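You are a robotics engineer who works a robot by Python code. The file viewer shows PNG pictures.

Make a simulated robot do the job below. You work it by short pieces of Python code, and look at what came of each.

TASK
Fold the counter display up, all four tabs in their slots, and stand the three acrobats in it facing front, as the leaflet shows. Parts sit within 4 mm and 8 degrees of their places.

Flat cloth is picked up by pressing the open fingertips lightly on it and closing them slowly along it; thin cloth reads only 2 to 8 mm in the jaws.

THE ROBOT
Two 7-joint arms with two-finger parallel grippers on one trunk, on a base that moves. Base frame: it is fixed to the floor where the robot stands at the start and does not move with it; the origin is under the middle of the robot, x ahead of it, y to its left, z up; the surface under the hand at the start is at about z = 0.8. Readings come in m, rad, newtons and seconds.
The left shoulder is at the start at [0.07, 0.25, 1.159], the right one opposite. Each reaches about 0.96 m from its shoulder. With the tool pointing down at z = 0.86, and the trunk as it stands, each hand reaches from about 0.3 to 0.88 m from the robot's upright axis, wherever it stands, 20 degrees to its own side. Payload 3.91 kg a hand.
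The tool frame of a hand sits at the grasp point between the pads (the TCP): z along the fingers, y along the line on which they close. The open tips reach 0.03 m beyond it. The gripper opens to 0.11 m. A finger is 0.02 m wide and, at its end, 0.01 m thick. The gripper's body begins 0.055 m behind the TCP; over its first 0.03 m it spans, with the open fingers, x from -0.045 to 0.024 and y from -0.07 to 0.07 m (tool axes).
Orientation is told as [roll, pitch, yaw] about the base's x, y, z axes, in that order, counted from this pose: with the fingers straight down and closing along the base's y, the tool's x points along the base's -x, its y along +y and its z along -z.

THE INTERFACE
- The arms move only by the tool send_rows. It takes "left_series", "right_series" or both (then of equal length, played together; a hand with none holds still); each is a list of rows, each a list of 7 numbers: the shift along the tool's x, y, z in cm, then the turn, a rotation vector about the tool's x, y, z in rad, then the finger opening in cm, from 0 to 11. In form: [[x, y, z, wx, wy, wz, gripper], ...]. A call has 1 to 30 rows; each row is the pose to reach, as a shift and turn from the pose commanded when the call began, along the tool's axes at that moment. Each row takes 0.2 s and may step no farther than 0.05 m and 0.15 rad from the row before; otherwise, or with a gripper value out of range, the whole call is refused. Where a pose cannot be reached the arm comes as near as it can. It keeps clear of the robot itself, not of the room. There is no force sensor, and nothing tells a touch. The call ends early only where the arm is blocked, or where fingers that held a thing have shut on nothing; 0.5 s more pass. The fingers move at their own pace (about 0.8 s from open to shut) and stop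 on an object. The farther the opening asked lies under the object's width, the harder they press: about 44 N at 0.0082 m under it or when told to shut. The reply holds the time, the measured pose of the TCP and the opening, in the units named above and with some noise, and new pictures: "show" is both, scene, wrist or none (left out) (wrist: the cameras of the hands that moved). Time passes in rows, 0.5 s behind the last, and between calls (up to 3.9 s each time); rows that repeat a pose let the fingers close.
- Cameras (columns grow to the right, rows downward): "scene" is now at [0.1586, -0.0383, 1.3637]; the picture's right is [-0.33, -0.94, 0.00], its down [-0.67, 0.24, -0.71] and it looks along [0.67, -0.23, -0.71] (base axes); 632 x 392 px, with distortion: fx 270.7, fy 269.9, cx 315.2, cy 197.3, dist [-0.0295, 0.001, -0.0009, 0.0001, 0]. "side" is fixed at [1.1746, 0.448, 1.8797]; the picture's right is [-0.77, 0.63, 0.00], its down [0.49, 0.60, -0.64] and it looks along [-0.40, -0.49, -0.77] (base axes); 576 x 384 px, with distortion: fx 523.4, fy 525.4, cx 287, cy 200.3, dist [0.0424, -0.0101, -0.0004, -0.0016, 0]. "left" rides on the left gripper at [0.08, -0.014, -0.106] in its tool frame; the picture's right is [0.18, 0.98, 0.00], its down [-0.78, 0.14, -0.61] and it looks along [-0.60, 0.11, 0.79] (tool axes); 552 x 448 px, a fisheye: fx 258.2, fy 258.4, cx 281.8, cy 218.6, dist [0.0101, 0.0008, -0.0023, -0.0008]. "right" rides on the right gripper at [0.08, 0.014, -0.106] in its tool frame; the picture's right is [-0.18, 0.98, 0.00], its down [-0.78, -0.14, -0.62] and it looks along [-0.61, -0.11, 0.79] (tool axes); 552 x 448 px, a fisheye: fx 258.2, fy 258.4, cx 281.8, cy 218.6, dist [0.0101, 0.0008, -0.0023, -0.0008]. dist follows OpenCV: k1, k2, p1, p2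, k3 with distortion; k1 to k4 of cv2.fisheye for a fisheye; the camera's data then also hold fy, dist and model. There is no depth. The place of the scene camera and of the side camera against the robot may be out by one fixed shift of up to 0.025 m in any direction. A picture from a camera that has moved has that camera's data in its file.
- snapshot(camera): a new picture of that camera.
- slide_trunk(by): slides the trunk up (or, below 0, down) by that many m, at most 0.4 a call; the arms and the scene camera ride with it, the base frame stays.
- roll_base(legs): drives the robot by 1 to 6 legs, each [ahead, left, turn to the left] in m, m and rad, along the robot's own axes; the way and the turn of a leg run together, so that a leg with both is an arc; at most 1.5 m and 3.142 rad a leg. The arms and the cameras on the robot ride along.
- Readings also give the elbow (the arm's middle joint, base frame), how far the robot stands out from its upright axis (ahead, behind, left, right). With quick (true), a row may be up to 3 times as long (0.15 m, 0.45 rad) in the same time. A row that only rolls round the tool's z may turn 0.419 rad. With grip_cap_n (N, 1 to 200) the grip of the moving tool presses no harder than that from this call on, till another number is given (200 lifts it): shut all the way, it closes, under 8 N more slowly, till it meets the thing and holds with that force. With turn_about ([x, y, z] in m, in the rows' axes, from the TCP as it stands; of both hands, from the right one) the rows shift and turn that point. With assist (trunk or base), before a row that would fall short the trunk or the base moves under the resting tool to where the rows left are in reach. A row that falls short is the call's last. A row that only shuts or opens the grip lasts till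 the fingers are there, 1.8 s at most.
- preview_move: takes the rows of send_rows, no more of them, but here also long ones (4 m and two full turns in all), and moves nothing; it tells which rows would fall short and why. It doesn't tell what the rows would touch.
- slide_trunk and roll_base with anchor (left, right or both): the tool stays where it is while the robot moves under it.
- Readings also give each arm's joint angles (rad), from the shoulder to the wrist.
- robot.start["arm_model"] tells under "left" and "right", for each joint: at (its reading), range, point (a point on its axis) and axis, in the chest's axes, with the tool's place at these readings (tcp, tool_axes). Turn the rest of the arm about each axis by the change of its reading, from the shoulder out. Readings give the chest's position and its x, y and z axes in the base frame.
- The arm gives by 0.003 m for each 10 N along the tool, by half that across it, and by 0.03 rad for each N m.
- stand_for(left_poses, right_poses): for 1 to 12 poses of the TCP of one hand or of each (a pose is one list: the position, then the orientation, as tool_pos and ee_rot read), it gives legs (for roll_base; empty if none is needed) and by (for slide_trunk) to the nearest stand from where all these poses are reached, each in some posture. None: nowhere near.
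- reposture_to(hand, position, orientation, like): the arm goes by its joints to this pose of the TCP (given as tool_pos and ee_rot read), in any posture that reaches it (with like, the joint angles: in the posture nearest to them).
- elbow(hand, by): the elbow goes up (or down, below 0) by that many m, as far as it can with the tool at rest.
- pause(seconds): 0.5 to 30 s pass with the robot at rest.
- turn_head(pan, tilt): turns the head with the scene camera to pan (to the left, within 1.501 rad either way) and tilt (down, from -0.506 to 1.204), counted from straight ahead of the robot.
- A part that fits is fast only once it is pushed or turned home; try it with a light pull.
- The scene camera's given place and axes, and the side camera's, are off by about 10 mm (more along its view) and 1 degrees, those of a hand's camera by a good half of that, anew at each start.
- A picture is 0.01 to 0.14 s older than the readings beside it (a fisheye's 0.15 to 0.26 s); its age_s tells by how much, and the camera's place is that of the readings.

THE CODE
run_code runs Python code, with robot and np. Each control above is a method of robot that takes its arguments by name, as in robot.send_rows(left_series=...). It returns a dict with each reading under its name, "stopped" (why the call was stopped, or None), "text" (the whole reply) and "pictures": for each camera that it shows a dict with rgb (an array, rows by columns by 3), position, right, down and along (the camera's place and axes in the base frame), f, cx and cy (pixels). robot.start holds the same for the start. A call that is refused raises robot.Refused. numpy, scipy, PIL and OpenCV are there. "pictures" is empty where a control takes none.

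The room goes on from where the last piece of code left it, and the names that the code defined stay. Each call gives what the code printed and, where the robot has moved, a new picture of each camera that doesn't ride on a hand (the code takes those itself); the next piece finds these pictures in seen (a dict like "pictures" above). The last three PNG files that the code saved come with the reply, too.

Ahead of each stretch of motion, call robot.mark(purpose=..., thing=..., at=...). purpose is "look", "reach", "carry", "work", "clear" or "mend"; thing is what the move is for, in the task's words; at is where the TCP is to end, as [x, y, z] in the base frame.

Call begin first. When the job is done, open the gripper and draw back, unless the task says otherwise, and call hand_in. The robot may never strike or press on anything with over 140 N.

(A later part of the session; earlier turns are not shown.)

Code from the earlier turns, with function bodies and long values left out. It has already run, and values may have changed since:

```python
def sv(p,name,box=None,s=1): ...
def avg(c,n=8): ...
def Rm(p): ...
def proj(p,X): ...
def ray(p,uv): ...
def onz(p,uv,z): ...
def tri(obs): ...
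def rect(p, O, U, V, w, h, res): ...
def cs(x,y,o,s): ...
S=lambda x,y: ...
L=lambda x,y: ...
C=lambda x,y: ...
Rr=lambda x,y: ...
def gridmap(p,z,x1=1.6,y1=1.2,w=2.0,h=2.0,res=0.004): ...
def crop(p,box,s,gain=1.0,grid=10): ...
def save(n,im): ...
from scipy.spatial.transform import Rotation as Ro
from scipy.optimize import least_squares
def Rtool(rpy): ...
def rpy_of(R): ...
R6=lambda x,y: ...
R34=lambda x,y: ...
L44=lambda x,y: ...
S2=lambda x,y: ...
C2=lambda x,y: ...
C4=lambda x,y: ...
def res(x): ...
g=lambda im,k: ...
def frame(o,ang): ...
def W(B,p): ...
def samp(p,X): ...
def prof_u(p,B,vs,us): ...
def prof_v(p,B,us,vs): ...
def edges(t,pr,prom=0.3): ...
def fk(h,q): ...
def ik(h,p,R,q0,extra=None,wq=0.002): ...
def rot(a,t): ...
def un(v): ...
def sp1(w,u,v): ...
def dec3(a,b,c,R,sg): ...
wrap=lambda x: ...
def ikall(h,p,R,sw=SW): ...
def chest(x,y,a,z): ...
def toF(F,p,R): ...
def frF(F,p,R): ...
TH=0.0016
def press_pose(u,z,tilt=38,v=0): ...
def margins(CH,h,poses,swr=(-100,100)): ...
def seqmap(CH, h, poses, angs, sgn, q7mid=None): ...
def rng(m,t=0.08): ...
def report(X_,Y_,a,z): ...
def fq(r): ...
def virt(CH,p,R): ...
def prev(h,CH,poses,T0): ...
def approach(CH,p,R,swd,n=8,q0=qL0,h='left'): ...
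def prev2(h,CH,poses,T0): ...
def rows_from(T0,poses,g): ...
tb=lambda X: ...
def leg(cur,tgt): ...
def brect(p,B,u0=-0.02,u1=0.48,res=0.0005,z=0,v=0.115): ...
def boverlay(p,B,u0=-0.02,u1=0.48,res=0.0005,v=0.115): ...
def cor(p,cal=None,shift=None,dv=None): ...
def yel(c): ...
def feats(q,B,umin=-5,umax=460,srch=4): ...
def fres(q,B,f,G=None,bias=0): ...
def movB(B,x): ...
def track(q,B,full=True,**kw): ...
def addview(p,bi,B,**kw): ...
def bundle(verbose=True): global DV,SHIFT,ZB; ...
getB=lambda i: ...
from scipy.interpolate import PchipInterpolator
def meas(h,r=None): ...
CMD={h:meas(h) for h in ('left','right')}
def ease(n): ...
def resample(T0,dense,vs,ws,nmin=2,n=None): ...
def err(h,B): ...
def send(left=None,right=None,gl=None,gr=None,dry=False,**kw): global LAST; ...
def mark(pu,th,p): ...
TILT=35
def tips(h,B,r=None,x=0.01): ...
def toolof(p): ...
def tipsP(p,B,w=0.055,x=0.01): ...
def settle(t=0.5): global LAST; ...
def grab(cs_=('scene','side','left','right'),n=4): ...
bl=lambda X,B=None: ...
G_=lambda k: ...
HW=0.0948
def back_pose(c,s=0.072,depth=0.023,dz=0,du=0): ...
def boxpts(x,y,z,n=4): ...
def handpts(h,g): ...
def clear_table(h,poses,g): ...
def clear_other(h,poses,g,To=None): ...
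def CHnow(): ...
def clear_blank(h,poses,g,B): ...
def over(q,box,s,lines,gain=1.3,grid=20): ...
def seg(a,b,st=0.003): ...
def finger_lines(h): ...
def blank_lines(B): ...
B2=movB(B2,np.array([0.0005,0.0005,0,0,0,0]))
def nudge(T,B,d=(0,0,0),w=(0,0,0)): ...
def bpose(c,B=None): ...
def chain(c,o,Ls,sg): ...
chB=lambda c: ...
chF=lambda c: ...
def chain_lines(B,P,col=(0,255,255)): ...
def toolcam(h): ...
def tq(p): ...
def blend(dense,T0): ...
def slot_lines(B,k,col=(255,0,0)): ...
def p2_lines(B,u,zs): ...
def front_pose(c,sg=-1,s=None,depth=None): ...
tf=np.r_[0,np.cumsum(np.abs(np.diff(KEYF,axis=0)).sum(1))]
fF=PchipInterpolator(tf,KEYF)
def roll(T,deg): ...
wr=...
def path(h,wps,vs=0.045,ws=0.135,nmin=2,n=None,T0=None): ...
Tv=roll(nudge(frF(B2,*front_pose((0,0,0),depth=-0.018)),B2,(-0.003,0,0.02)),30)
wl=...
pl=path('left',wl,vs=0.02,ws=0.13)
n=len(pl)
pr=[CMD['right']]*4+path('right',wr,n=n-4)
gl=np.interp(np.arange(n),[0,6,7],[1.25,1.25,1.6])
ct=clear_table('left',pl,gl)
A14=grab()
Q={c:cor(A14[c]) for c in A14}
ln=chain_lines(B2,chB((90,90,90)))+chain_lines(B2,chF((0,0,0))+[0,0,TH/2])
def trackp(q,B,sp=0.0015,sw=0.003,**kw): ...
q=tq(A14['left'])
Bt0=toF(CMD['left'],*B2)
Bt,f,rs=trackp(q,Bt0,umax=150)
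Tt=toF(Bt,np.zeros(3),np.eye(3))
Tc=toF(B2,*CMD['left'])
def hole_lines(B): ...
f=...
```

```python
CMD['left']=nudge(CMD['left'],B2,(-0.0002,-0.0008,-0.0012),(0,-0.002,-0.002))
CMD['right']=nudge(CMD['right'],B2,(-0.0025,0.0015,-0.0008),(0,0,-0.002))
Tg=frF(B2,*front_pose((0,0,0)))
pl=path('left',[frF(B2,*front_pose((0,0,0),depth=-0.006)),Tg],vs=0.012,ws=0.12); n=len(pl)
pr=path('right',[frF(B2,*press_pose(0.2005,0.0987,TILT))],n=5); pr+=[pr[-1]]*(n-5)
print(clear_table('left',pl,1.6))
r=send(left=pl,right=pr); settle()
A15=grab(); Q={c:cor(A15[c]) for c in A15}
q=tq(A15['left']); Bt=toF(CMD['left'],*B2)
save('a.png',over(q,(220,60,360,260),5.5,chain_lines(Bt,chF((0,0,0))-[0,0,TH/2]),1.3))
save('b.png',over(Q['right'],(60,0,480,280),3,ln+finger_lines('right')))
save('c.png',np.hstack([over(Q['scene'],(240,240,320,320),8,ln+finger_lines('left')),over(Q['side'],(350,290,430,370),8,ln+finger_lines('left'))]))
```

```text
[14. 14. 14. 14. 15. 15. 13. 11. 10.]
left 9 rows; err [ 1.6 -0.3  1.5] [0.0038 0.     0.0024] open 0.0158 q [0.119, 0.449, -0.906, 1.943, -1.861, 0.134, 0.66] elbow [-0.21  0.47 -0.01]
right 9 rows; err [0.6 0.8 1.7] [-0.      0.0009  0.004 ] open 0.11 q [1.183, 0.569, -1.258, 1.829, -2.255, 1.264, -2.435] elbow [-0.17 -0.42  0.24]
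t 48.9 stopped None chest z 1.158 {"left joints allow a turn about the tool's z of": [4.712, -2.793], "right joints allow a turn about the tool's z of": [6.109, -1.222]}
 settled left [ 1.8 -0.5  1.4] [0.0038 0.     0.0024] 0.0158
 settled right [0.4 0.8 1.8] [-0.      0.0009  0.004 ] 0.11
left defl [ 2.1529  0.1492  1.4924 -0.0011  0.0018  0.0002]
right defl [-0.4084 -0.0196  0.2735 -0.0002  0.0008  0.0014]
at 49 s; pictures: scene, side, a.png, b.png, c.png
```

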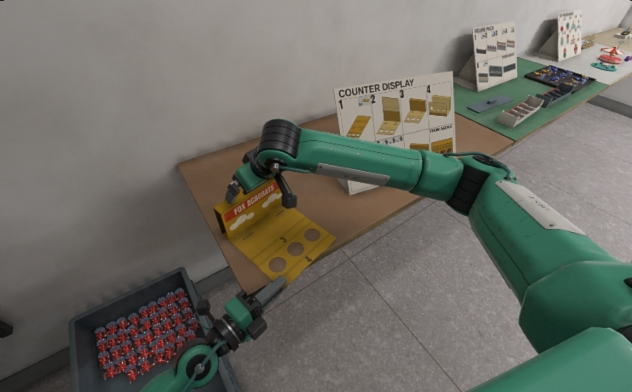

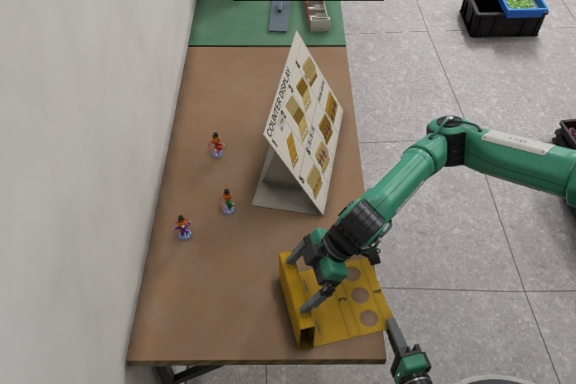

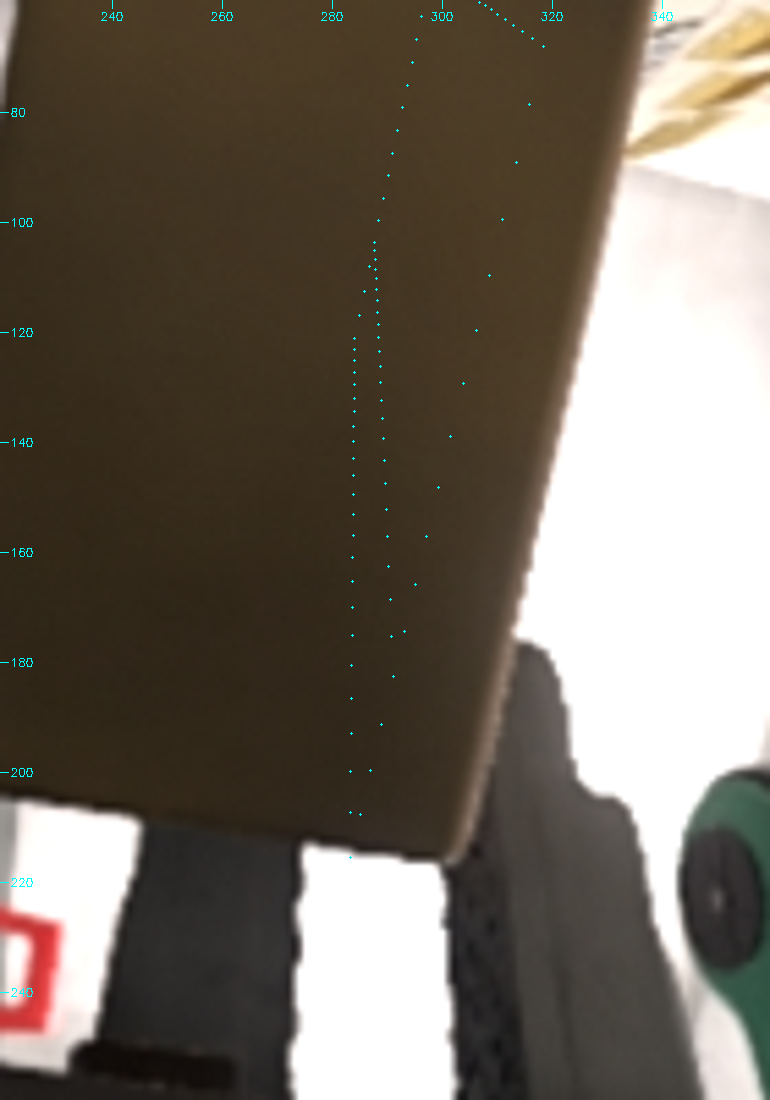

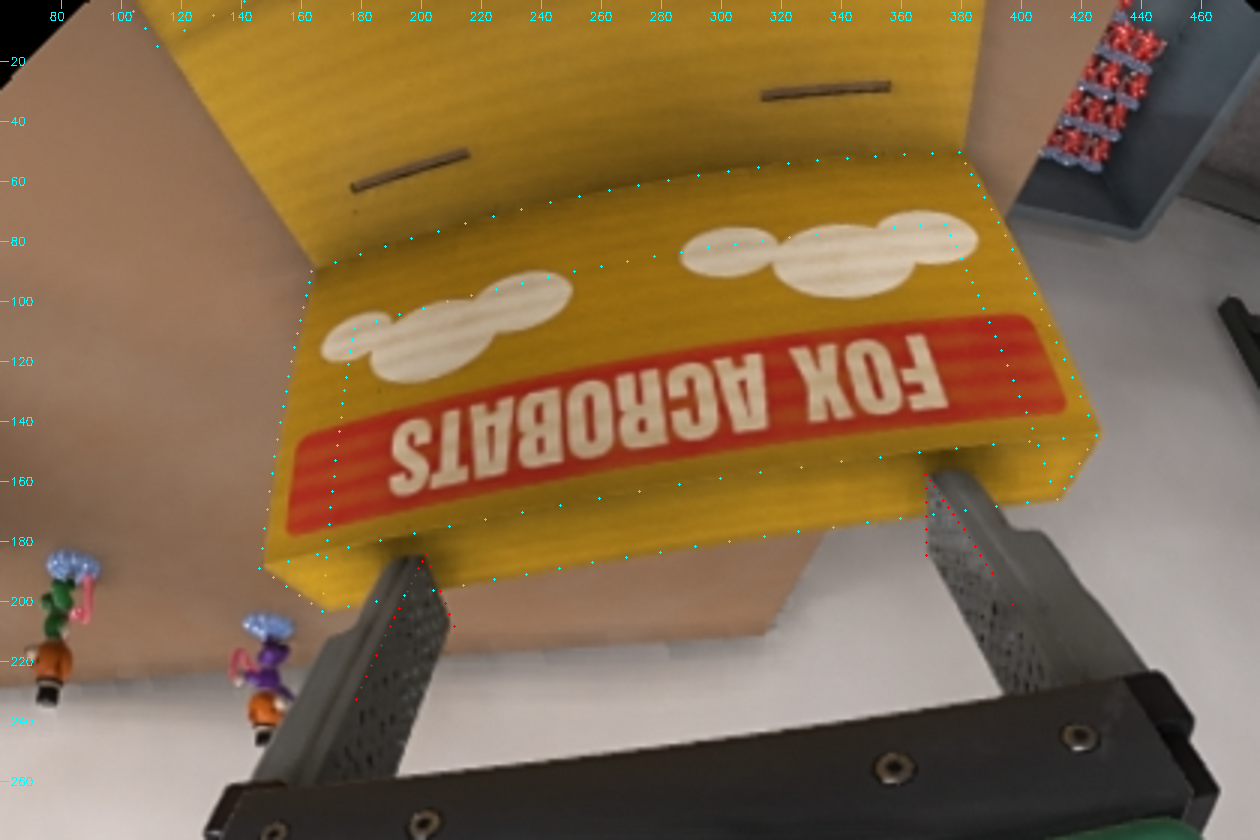

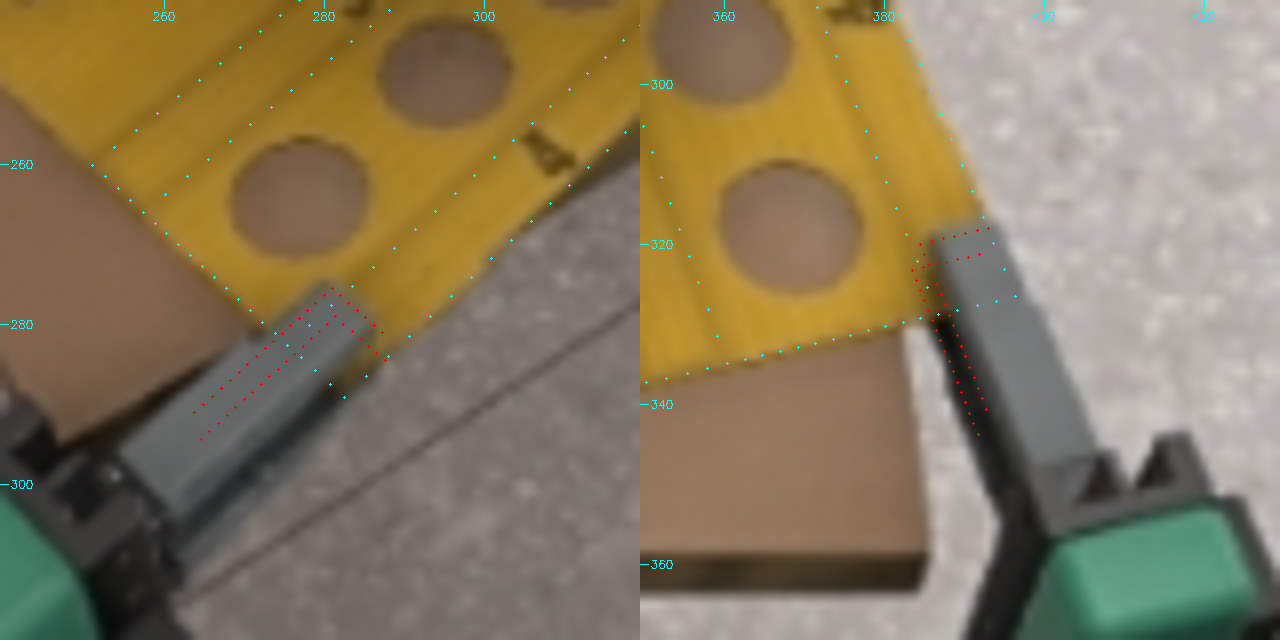

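```python
q14=tq(A14['left']); T14=nudge(Tv,B2,(-0.0002,-0.0008,-0.0012),(0,-0.002,-0.002))
def camat(p,T):
    q=tq(p); q['position']=W(T,q['position'])
    for k in ('right','down','along'): q[k]=T[1]@q[k]
    return q
X=onz(camat(A14['left'],T14),(211.3,179.5),B2[0][2]-0.0015); print(bl(X),proj(camat(A15['left'],CMD['left']),X),proj(camat(A15['left'],nudge(CMD['left'],B2,(0.001,0,0))),X),proj(camat(A15['left'],nudge(CMD['left'],B2,(0,0,0.001))),X))
print(bl(tri([(camat(A14['left'],T14),(211.3,179.5)),(camat(A15['left'],CMD['left']),(303.5,216.5))])[0]),tri([(camat(A14['left'],T14),(211.3,179.5)),(camat(A15['left'],CMD['left']),(303.5,216.5))])[1])
ims=[]
for c,box in (('scene',(262,265,302,305)),('side',(372,305,412,345))):
    Bx,f,s=track(Q[c],B2,False,umax=150); T=frF(Bx,*toF(B2,*CMD['left']))
    l2=[(W(T,seg([x,y,.008],[x,y,.03],0.002)),col) for x in (-.01,.01) for y,col in ((0.008,(255,0,0)),(0.018,(0,255,0)))]+[(W(T,seg([x,.024,-.05],[x,.024,.008],0.002)),(0,255,255)) for x in (-.01,.01)]+[(W(T,seg([x,.008,-.05],[x,.008,.008],0.002)),(255,0,0)) for x in (-.01,.01)]
    ims.append(over(Q[c],box,16,l2))
save('a.png',np.hstack(ims))
```

```text
[[ 47.4889 160.4035  -1.5   ]] [[314.5633 223.4097]] [[313.6389 226.1115]] [[311.1149 222.8822]]
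[ 45.456  155.4107  -3.9513] [array([ 0. , -0.2]), array([-0.1,  0.2])]
at 49 s; pictures: a.png
```

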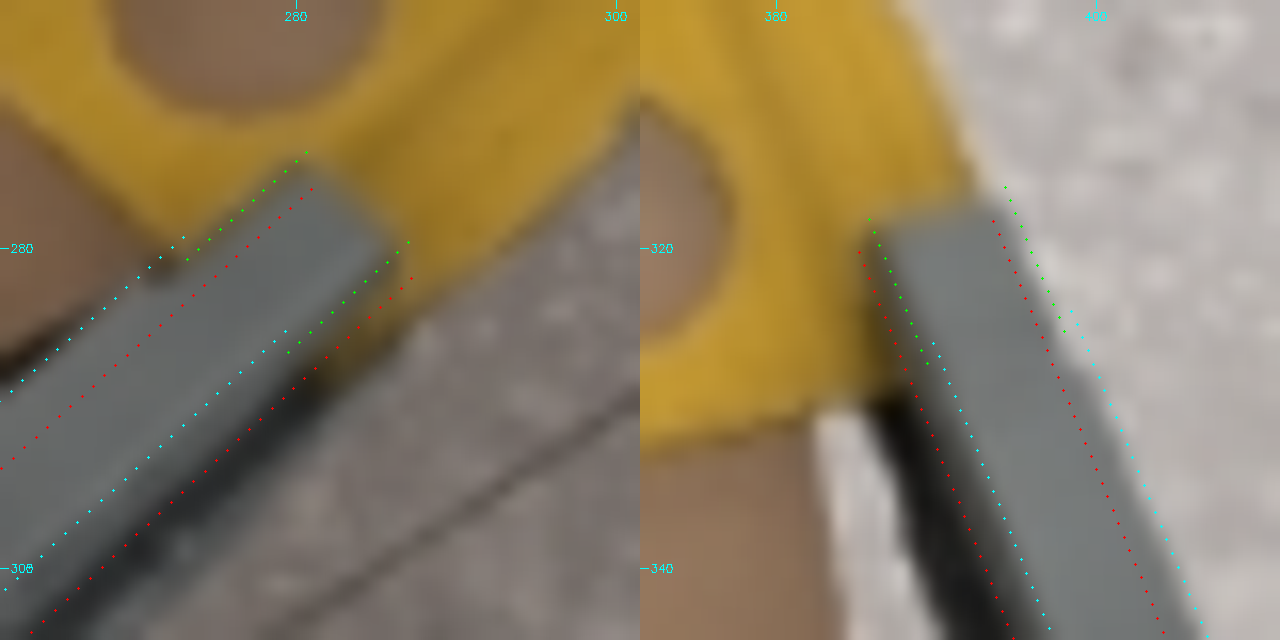

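```python
r=send(left=[CMD['left']],gl=[0],grip_cap_n=14)
assert 0.0003<r['left_opening']<0.004
KEYF=np.array([(0,0,0),(24,22,6),(70,34,10),(100,38,14),(94,60,55),(90,74,84),(90,82,88)],float)
tf=np.r_[0,np.cumsum(np.abs(np.diff(KEYF,axis=0)).sum(1))]; fF=PchipInterpolator(tf,KEYF)
fpose=lambda c,B=None:frF(B or B2,*front_pose(c))
pl=resample(CMD['left'],[fpose(fF(t)) for t in np.linspace(0,tf[3],150)[1:]],0.016,0.13)
mark('work','counter display panel 3',pl[-1][0])
r=send(left=pl); settle()
A16=grab(); Q={c:cor(A16[c]) for c in A16}
ln=chain_lines(B2,chB((90,90,90)))+chain_lines(B2,chF(KEYF[3]))
save('a.png',over(camat(A16['left'],CMD['left']),(200,0,480,260),4,ln,1.3))
save('b.png',over(Q['right'],(60,0,480,280),3,ln+finger_lines('right')))
save('c.png',np.hstack([over(Q['scene'],(200,170,340,310),5,ln),over(Q['side'],(270,230,410,370),5,ln)]))
```

```text
left 1 rows; err [ 1.2 -0.1  1.5] [0.0068 0.003  0.0004] open 0.0008 q [0.115, 0.449, -0.904, 1.943, -1.857, 0.136, 0.656] elbow [-0.21  0.48 -0.01]
t 50.5 stopped None chest z 1.1585 {"left joints allow a turn about the tool's z of": [4.712, -2.793]}
left 29 rows; err [-0.6  1.2  3.3] [ 0.0058 -0.0194 -0.0147] open 0.0008 q [0.096, -0.168, -0.026, 1.822, -1.92, 1.136, 3.018] elbow [-0.27  0.26 -0.03]
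t 56.6 stopped None chest z 1.1585 {"left joints allow a turn about the tool's z of": [6.109, 0.0]}
 settled left [-0.7  1.1  3.2] [ 0.0058 -0.0194 -0.0147] 0.0008
 settled right [ 0.9 -1.5  3. ] [-0.0081 -0.0062  0.0082] 0.11
left defl [ 0.2946  0.9655  0.377  -0.0016  0.004  -0.0035]
right defl [-1.3724 -2.5123  0.721  -0.0016 -0.0034  0.0017]
at 57 s; pictures: scene, side, a.png, b.png, c.png
```

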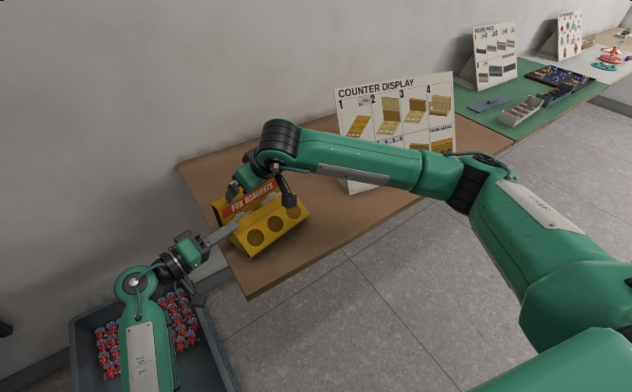

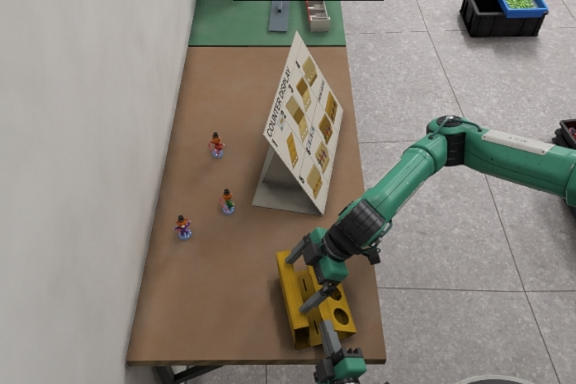

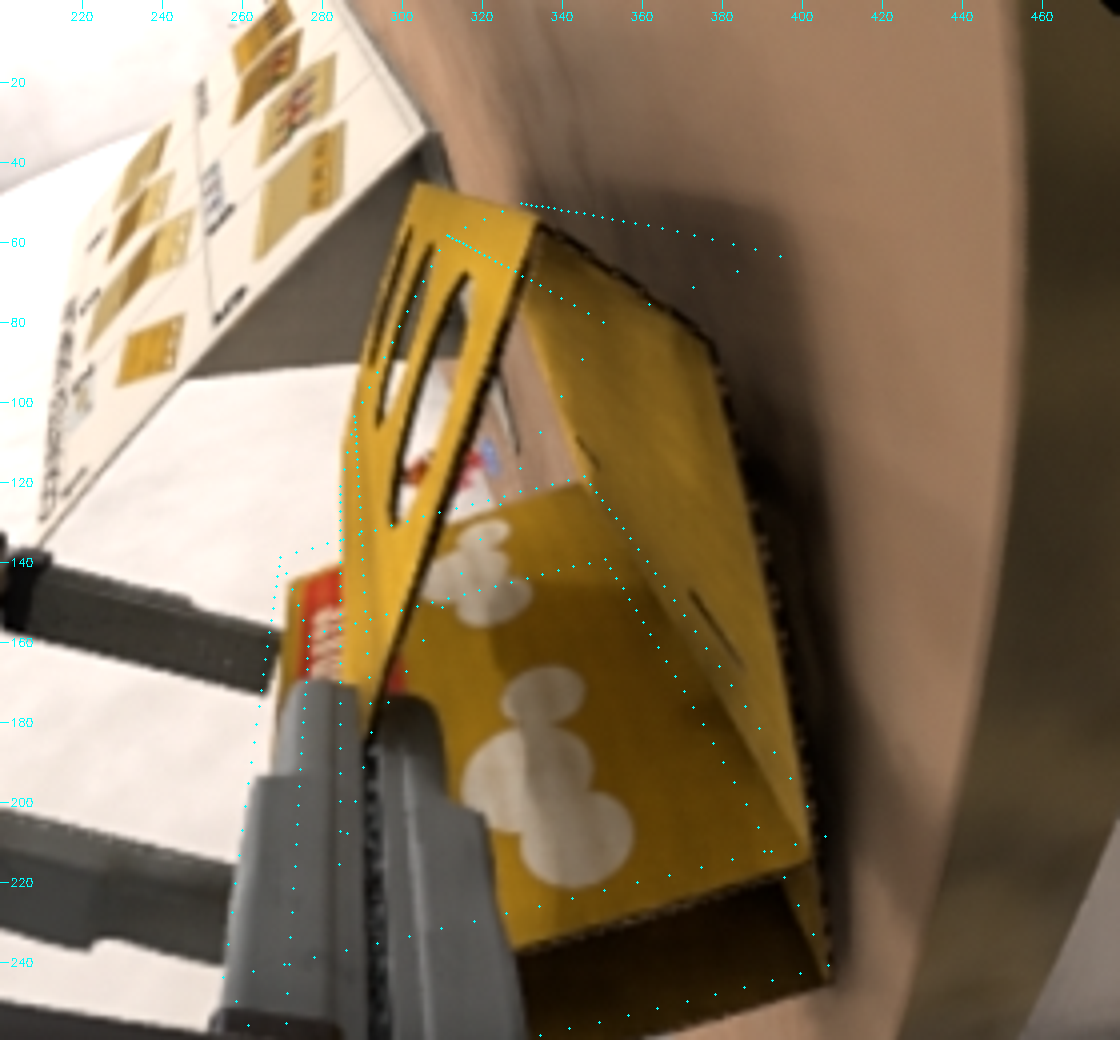

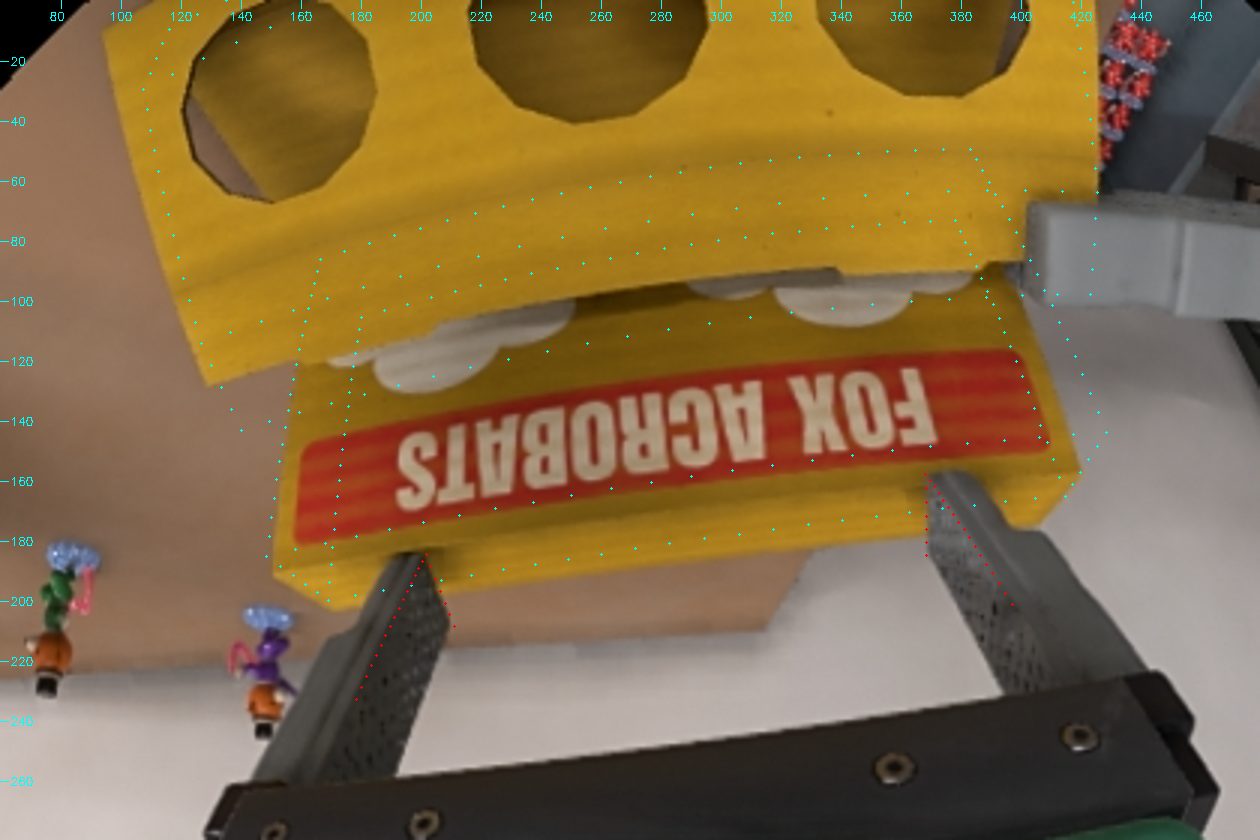

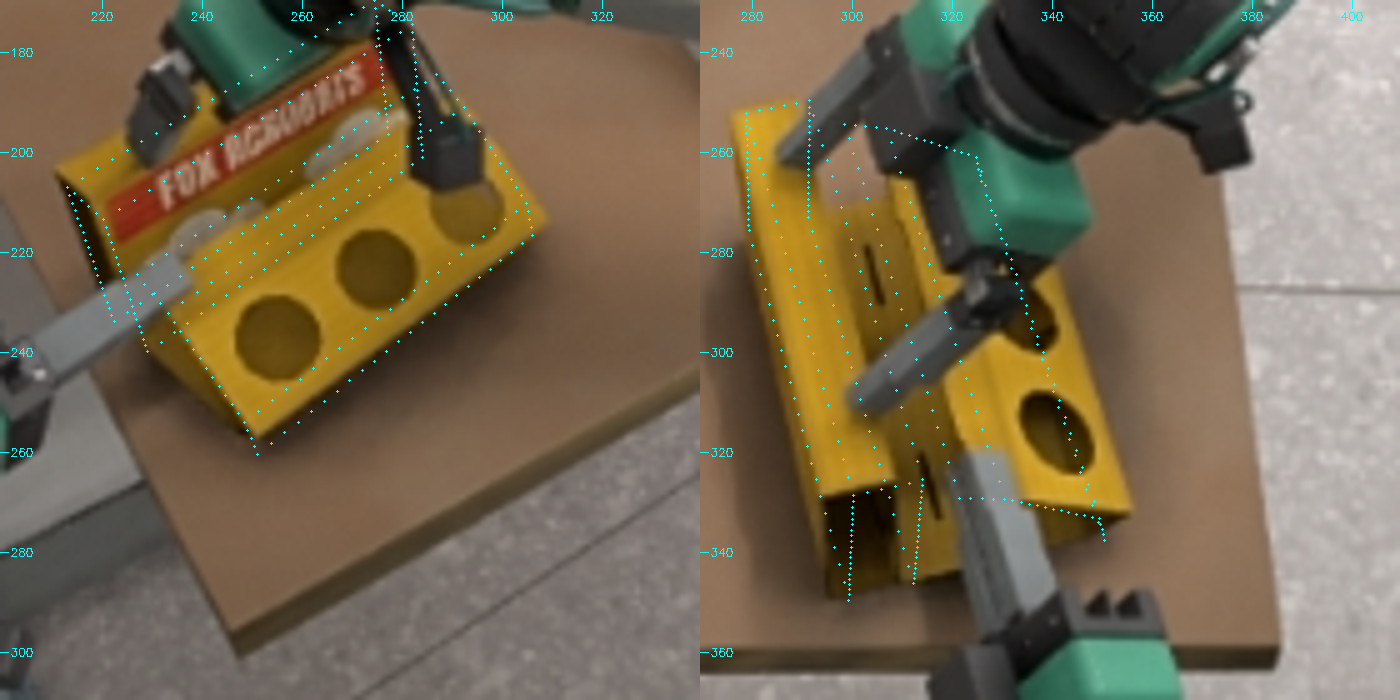

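```python
def model_pts(cb,cf):
    Pb=chB(cb); Pf=chF(cf); return dict(c1=Pb[0],c2=Pb[1],c3=Pb[2],f2=Pb[3],c4=Pf[0],c5=Pf[1],c6=Pf[2],f4=Pf[3])
def fitstate(obs,Qs,B,cf0,fix=None,flat=False):
    cn=list(Qs)
    def unp(x): return movB(B,x[:6]),(90+x[6]*57.3,90-x[6]*57.3,90+x[6]*57.3),np.array(cf0)+x[7:10]*57.3
    def mv(q,d):
        q=dict(q); R=Ro.from_rotvec(d[3:]).as_matrix(); q['position']=q['position']+d[:3]
        for k in ('right','down','along'): q[k]=R@q[k]
        return q
    def res(x):
        Bx,cb,cf=unp(x); M=model_pts(cb,cf); o=[]; Qx={c:mv(Qs[c],x[10+6*i:16+6*i]) for i,c in enumerate(cn)}
        for c,k,s,uv in obs: o.append((proj(Qx[c],W(Bx,M[k]+[0,s*HW,0]))-uv)/0.7)
        d=x[10:].reshape(-1,6); o+=[d[:,:3].ravel()/0.001,d[:,3:].ravel()/0.002,x[7:10]/1.0]
        if flat: o.append(x[2:5]/[0.0003,0.001,0.001])
        return np.concatenate(o)
    so=least_squares(res,np.zeros(10+6*len(cn)),x_scale=1e-3); Bx,cb,cf=unp(so.x)
    print('base move',(so.x[:3]*1000).round(1),np.degrees(so.x[3:6]).round(2),'wall',round(cb[0],1),'front',cf.round(1)); print((so.fun[:2*len(obs)]*0.7).round(1)); print({c:(so.x[10+6*i:13+6*i]@B[1]*1000).round(1) for i,c in enumerate(cn)})
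    return Bx,cb,cf,{c:mv(Qs[c],so.x[10+6*i:16+6*i]) for i,c in enumerate(cn)}
obs=[('left','c5',1,(334.1,55.5)),('left','c4',1,(377.6,85.9)),('left','c1',1,(406.6,244.6)),('left','f2',1,(401.1,215.1)),('left','c5',-1,(303.9,45.9)),('left','f2',-1,(345.1,120.8)),('left','c3',-1,(271.6,145.6)),
('right','c3',-1,(151,191.3)),('right','c3',1,(420,156.3)),('right','c2',-1,(169.7,201.5)),('right','c2',1,(404.7,174.5)),('right','f4',-1,(129,128)),('right','c5',-1,(94,9.7)),
('side','c2',-1,(275.9,251.6)),('side','c2',1,(294.3,328.6)),('side','c3',1,(308,325.6)),('side','c1',1,(296,349.2)),('side','c5',1,(355.7,332)),('scene','c2',1,(210.8,203.4)),('scene','c5',-1,(309.4,212.2))]
Bx,cb,cf,Qx=fitstate(obs,Q,B2,(45,90,10))
M=model_pts(cb,cf)
for k in M: print(k,bl(W(Bx,M[k]+[0,HW,0])).round(1),bl(W(Bx,M[k]-[0,HW,0])).round(1))
Tt=meas('left')
for k in ('c5','c6','f4'): print('tool',k,bl(W(Bx,M[k]+[0,HW,0]),Tt).round(1),bl(W(Bx,M[k]-[0,HW,0]),Tt).round(1))
print(tips('right',Bx))
ln=chain_lines(Bx,chB(cb))+chain_lines(Bx,chF(cf))
save('a.png',over(Qx['left'],(200,0,480,260),4,ln,1.3))
save('b.png',over(Qx['right'],(60,0,480,280),3,ln+finger_lines('right')+finger_lines('left')))
sw=np.arange(-100,31,10); q,mg,E,_=ikall('left',*toF(CHnow(),*Tt),np.radians(sw)); print(np.c_[sw,q,tb(W(CHnow(),E))].round(2))
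```

```text
base move [ 5.7 -0.3  7.3] [ 0.49  5.1  -1.98] wall 92.5 front [ 37.7 104.1   1.1]
[ 1.3  1.2 -1.7 -1.8  0.1 -0.2  1.   0.9 -0.   0.1 -0.3  0.4 -0.1 -0.3 -0.3 -0.2 -0.3  1.3  0.   0.5  0.7 -1.2 -0.2 -0.2  0.1  0.   0.3  0.2 -0.3 -0.1  0.1
 -0.4 -0.3  0.1  0.1  0.1  0.  -0.6  0.1  0.8]
{'scene': array([-0.1, -0. , -0.1]), 'side': array([ 0.2, -0.2,  0.1]), 'left': array([ 0.1,  0.3, -1.1]), 'right': array([-0.1, -0.1,  1.2])}
c1 [231.4  92.    0.7] [224.7 -97.5  -0.7]
c2 [235.9  91.1 100.5] [229.2 -98.4  99.1]
c3 [206.8  92.1 103.1] [200.2 -97.4 101.7]
f2 [202.4  93.    4.2] [195.7 -96.5   2.9]
c4 [115.9  95.9  11. ] [109.3 -93.6   9.7]
c5 [98.8 96.4 26.9] [ 92.2 -93.1  25.6]
c6 [150.3  94.4  60.5] [143.6 -95.1  59.2]
f4 [169.6  93.6  72.7] [163.  -95.9  71.3]
tool c5 [81.   6.8 13.8] [ 84.5   5.1 203.3]
tool c6 [19.6  2.4 14.9] [ 23.1   0.7 204.4]
tool f4 [-3.2  1.2 15.3] [  0.3  -0.5 204.8]
[[189.6 -54.   99.2]
 [185.   55.9  97.1]]
[[-100.      0.1    -0.15   -0.04    1.81   -1.91    1.12    3.02   -0.26    0.26   -0.03]
 [ -90.      0.11   -0.02   -0.15    1.81   -1.83    0.98    3.07   -0.24    0.31   -0.03]
 [ -80.      0.14    0.11   -0.27    1.81   -1.75    0.84    3.11   -0.22    0.36   -0.03]
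 [ -70.      0.19    0.24   -0.39    1.81   -1.67    0.7     3.14   -0.19    0.4    -0.02]
 [ -60.      0.25    0.36   -0.52    1.81   -1.58    0.56   -3.13   -0.16    0.43   -0.  ]
 [ -50.      0.33    0.47   -0.67    1.81   -1.47    0.42    3.14   -0.13    0.47    0.02]
 [ -40.      0.43    0.56   -0.83    1.81   -1.29    0.28    3.06   -0.1     0.49    0.05]
 [ -30.      0.56    0.64   -1.02    1.81   -0.89    0.15    2.75   -0.07    0.51    0.09]
 [ -20.      0.71    0.7    -1.23    1.81    0.33    0.11    1.63   -0.04    0.52    0.12]
 [ -10.      0.88    0.73   -1.45    1.81    1.12    0.21    0.93   -0.01    0.52    0.16]
 [   0.      1.06    0.73   -1.69    1.81    1.38    0.34    0.77    0.02    0.51    0.2 ]
 [  10.      1.23    0.7    -1.91    1.81    1.52    0.48    0.72    0.05    0.5     0.25]
 [  20.      1.38    0.64   -2.12    1.81    1.62    0.62    0.72    0.07    0.47    0.29]
 [  30.      1.51    0.56   -2.31    1.81    1.71    0.77    0.74    0.08    0.44    0.32]]
at 57 s; pictures: a.png, b.png
```

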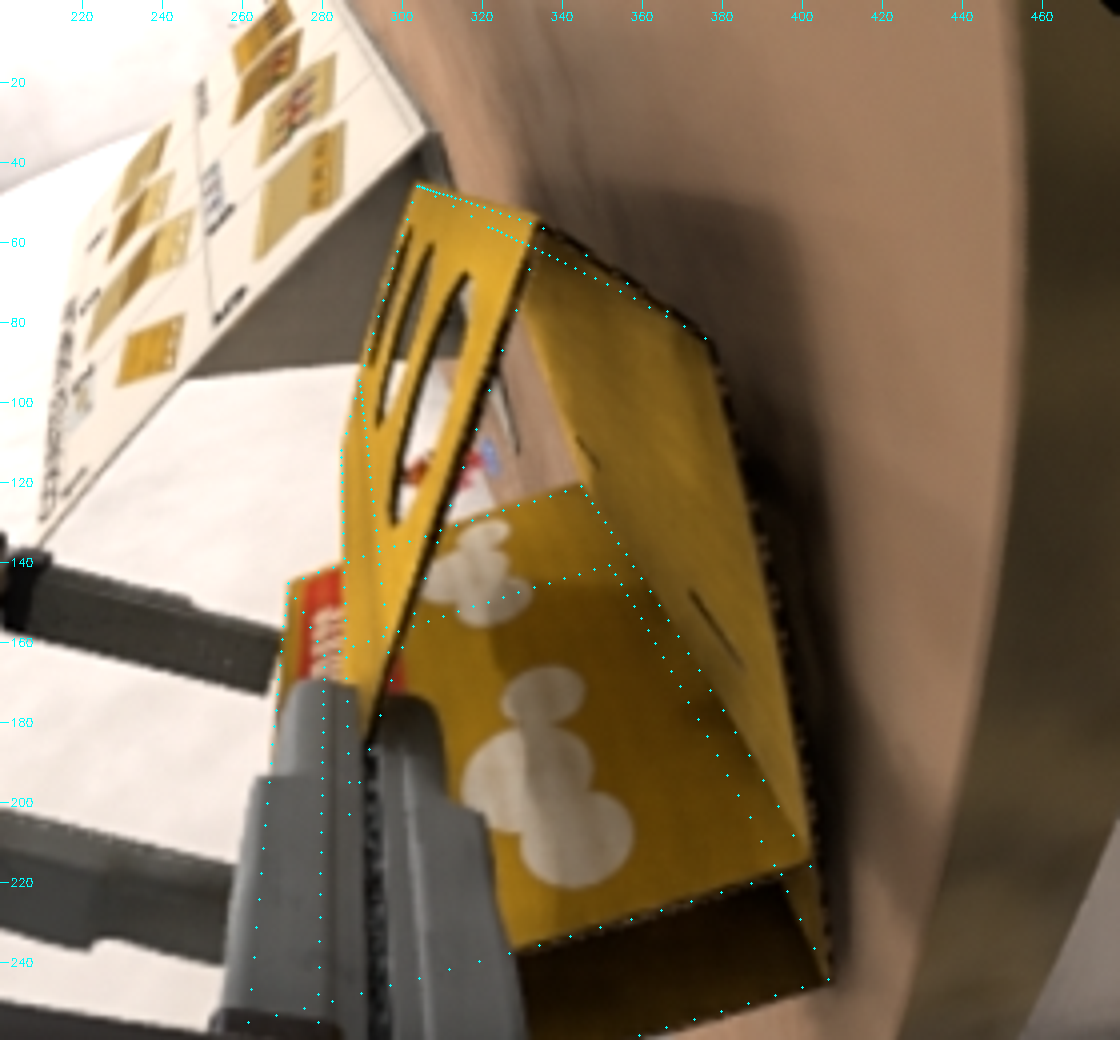

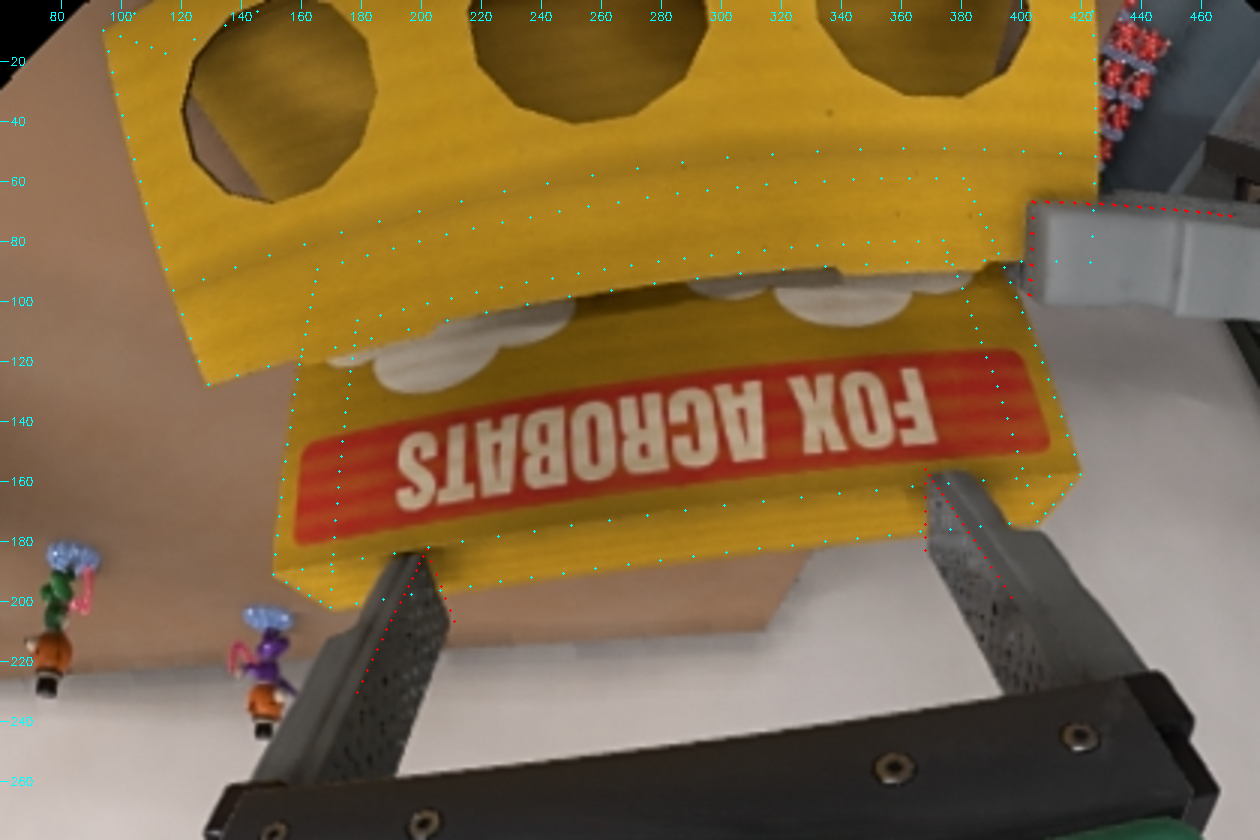

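```python
Tl=nudge(CMD['left'],B2,(-0.0065,0,-0.004),(0,-np.radians(7),-0.012))
Tr=nudge(CMD['right'],B2,(0,0,0.011))
pr=path('right',[Tr],n=3); pr+=[Tr]*3
pl=[CMD['left']]+path('left',[Tl],n=5)
mark('mend','counter display',Tl[0])
r=send(left=pl,right=pr); settle()
A17=grab(); Q={c:cor(A17[c]) for c in A17}
save('a.png',over(Q['left'],(200,0,480,260),4,[],1.3))
save('b.png',over(Q['right'],(60,0,480,280),3,[]))
save('c.png',np.hstack([over(Q['scene'],(200,170,340,310),5,[]),over(Q['side'],(270,230,410,370),5,[])]))
```

```text
left 6 rows; err [-0.   0.7  3. ] [-0.0011 -0.0191 -0.0012] open 0.0008 q [0.08, -0.155, -0.044, 1.824, -1.904, 1.11, 2.887] elbow [-0.27  0.26 -0.03]
right 6 rows; err [0.5 0.3 0.3] [ 0.0016 -0.0001  0.0071] open 0.11 q [1.197, 0.569, -1.251, 1.833, -2.239, 1.278, -2.435] elbow [-0.17 -0.42  0.24]
t 58.6 stopped None chest z 1.1593 {"left joints allow a turn about the tool's z of": [5.934, 0.0], "right joints allow a turn about the tool's z of": [6.109, -0.698]}
 settled left [0.1 0.6 2.9] [-0.0003 -0.0181 -0.0006] 0.0008
 settled right [0.4 0.2 0.2] [ 0.0016 -0.0001  0.0071] 0.11
left defl [-0.0002  0.6101  0.1214  0.0006  0.0028 -0.0024]
right defl [ 0.5783 -0.4103 -0.0418  0.0006 -0.0007  0.0033]
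at 59 s; pictures: scene, side, a.png, b.png, c.png
```

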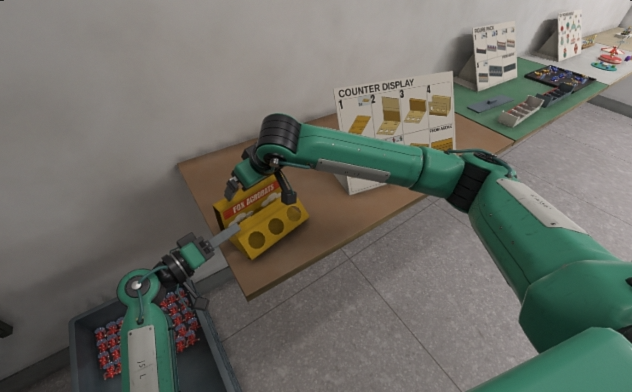

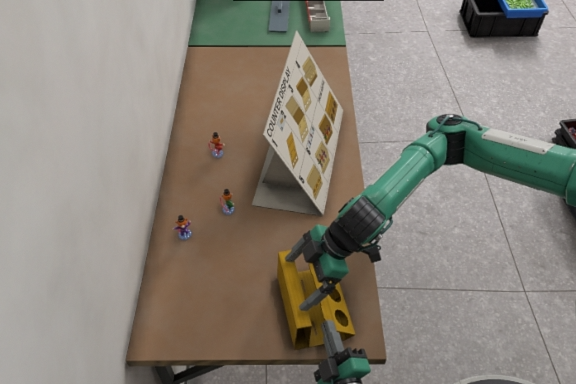

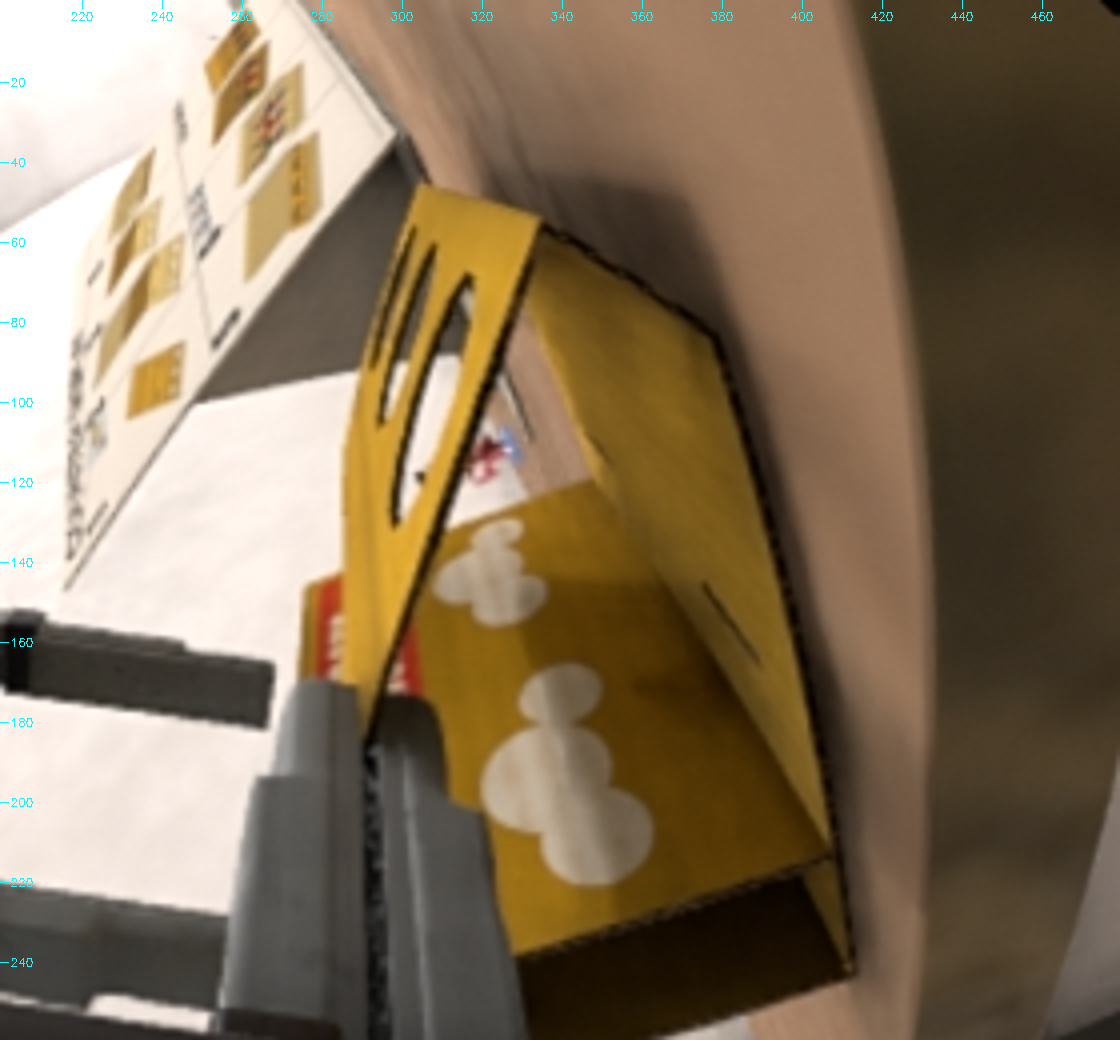

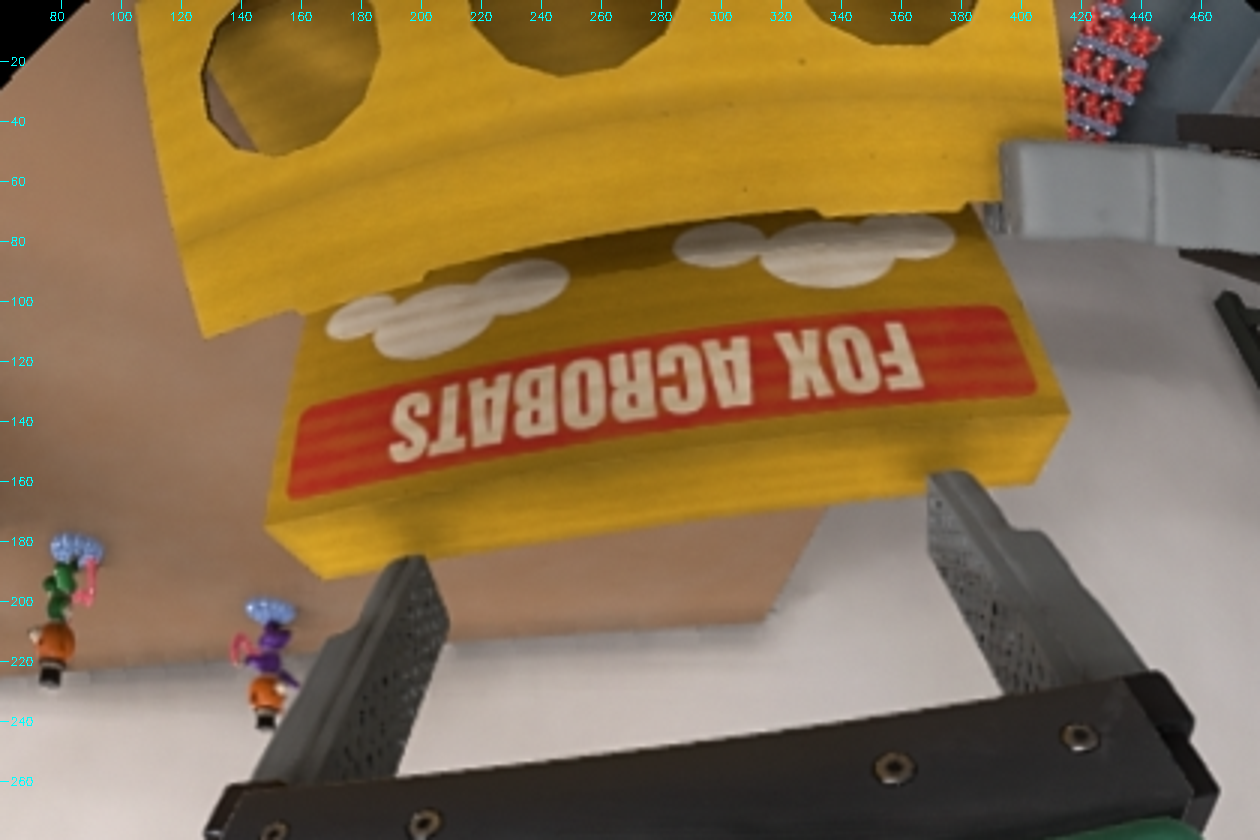

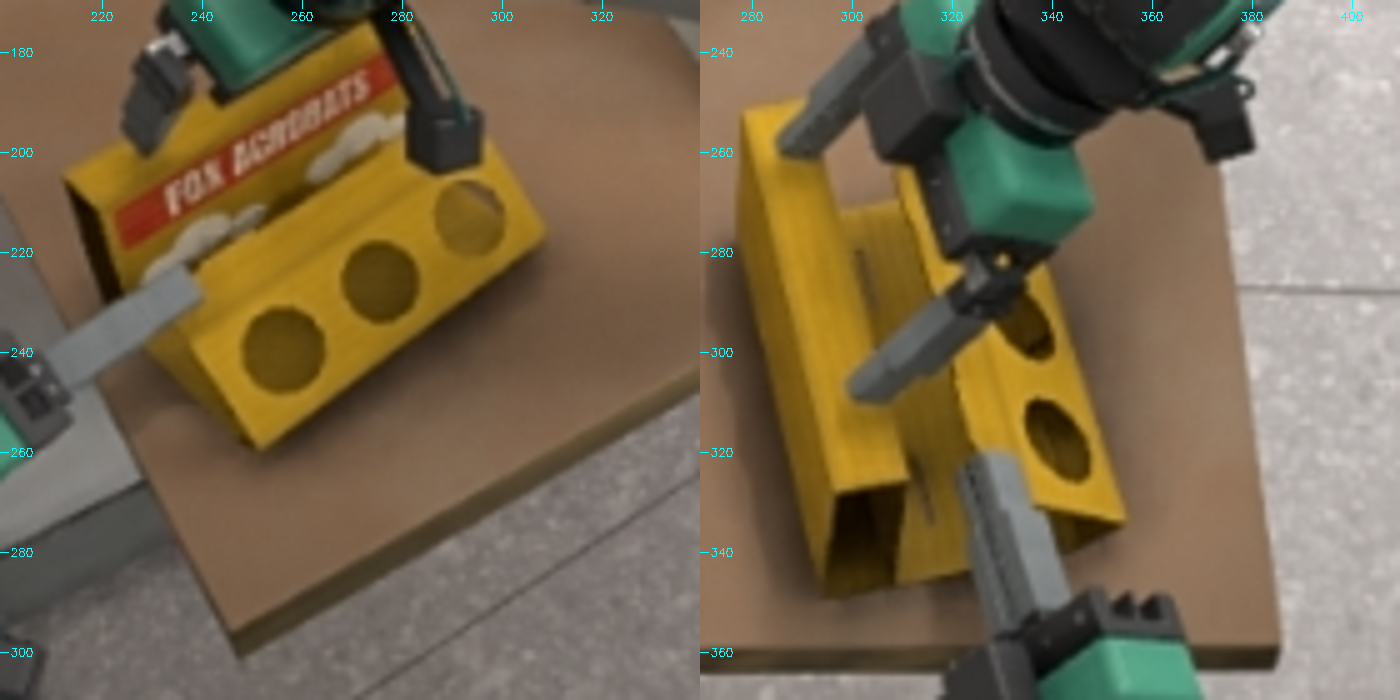

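```python
CMD['left']=nudge(CMD['left'],B2,(-0.0001,0.0004,0.0028),(0,-0.020,0))
r=send(left=[CMD['left']],gl=[2.0]); settle()
A18=grab(); Q={c:cor(A18[c]) for c in A18}
save('a.png',over(Q['left'],(200,0,480,260),4,[],1.3))
save('b.png',over(Q['right'],(60,0,480,280),3,[]))
save('c.png',np.hstack([over(Q['scene'],(200,170,340,310),5,[]),over(Q['side'],(270,230,410,370),5,[])]))
```

```text
left 1 rows; err [-0.1 -0.2  0.4] [ 0.0029 -0.0012 -0.0002] open 0.0198 q [0.08, -0.155, -0.045, 1.826, -1.908, 1.11, 2.889] elbow [-0.27  0.26 -0.03]
t 59.6 stopped None chest z 1.1593 {"left joints allow a turn about the tool's z of": [5.934, 0.0]}
 settled left [-0.1 -0.2  0.4] [ 0.0029 -0.0012 -0.0002] 0.0198
 settled right [0.4 0.2 0.2] [ 0.0016 -0.0001  0.0071] 0.11
left defl [-0.0278  0.5279  0.0866  0.0012  0.0028 -0.0021]
right defl [ 0.577  -0.4274 -0.0399  0.0004 -0.0007  0.0032]
at 60 s; pictures: scene, side, a.png, b.png, c.png
```

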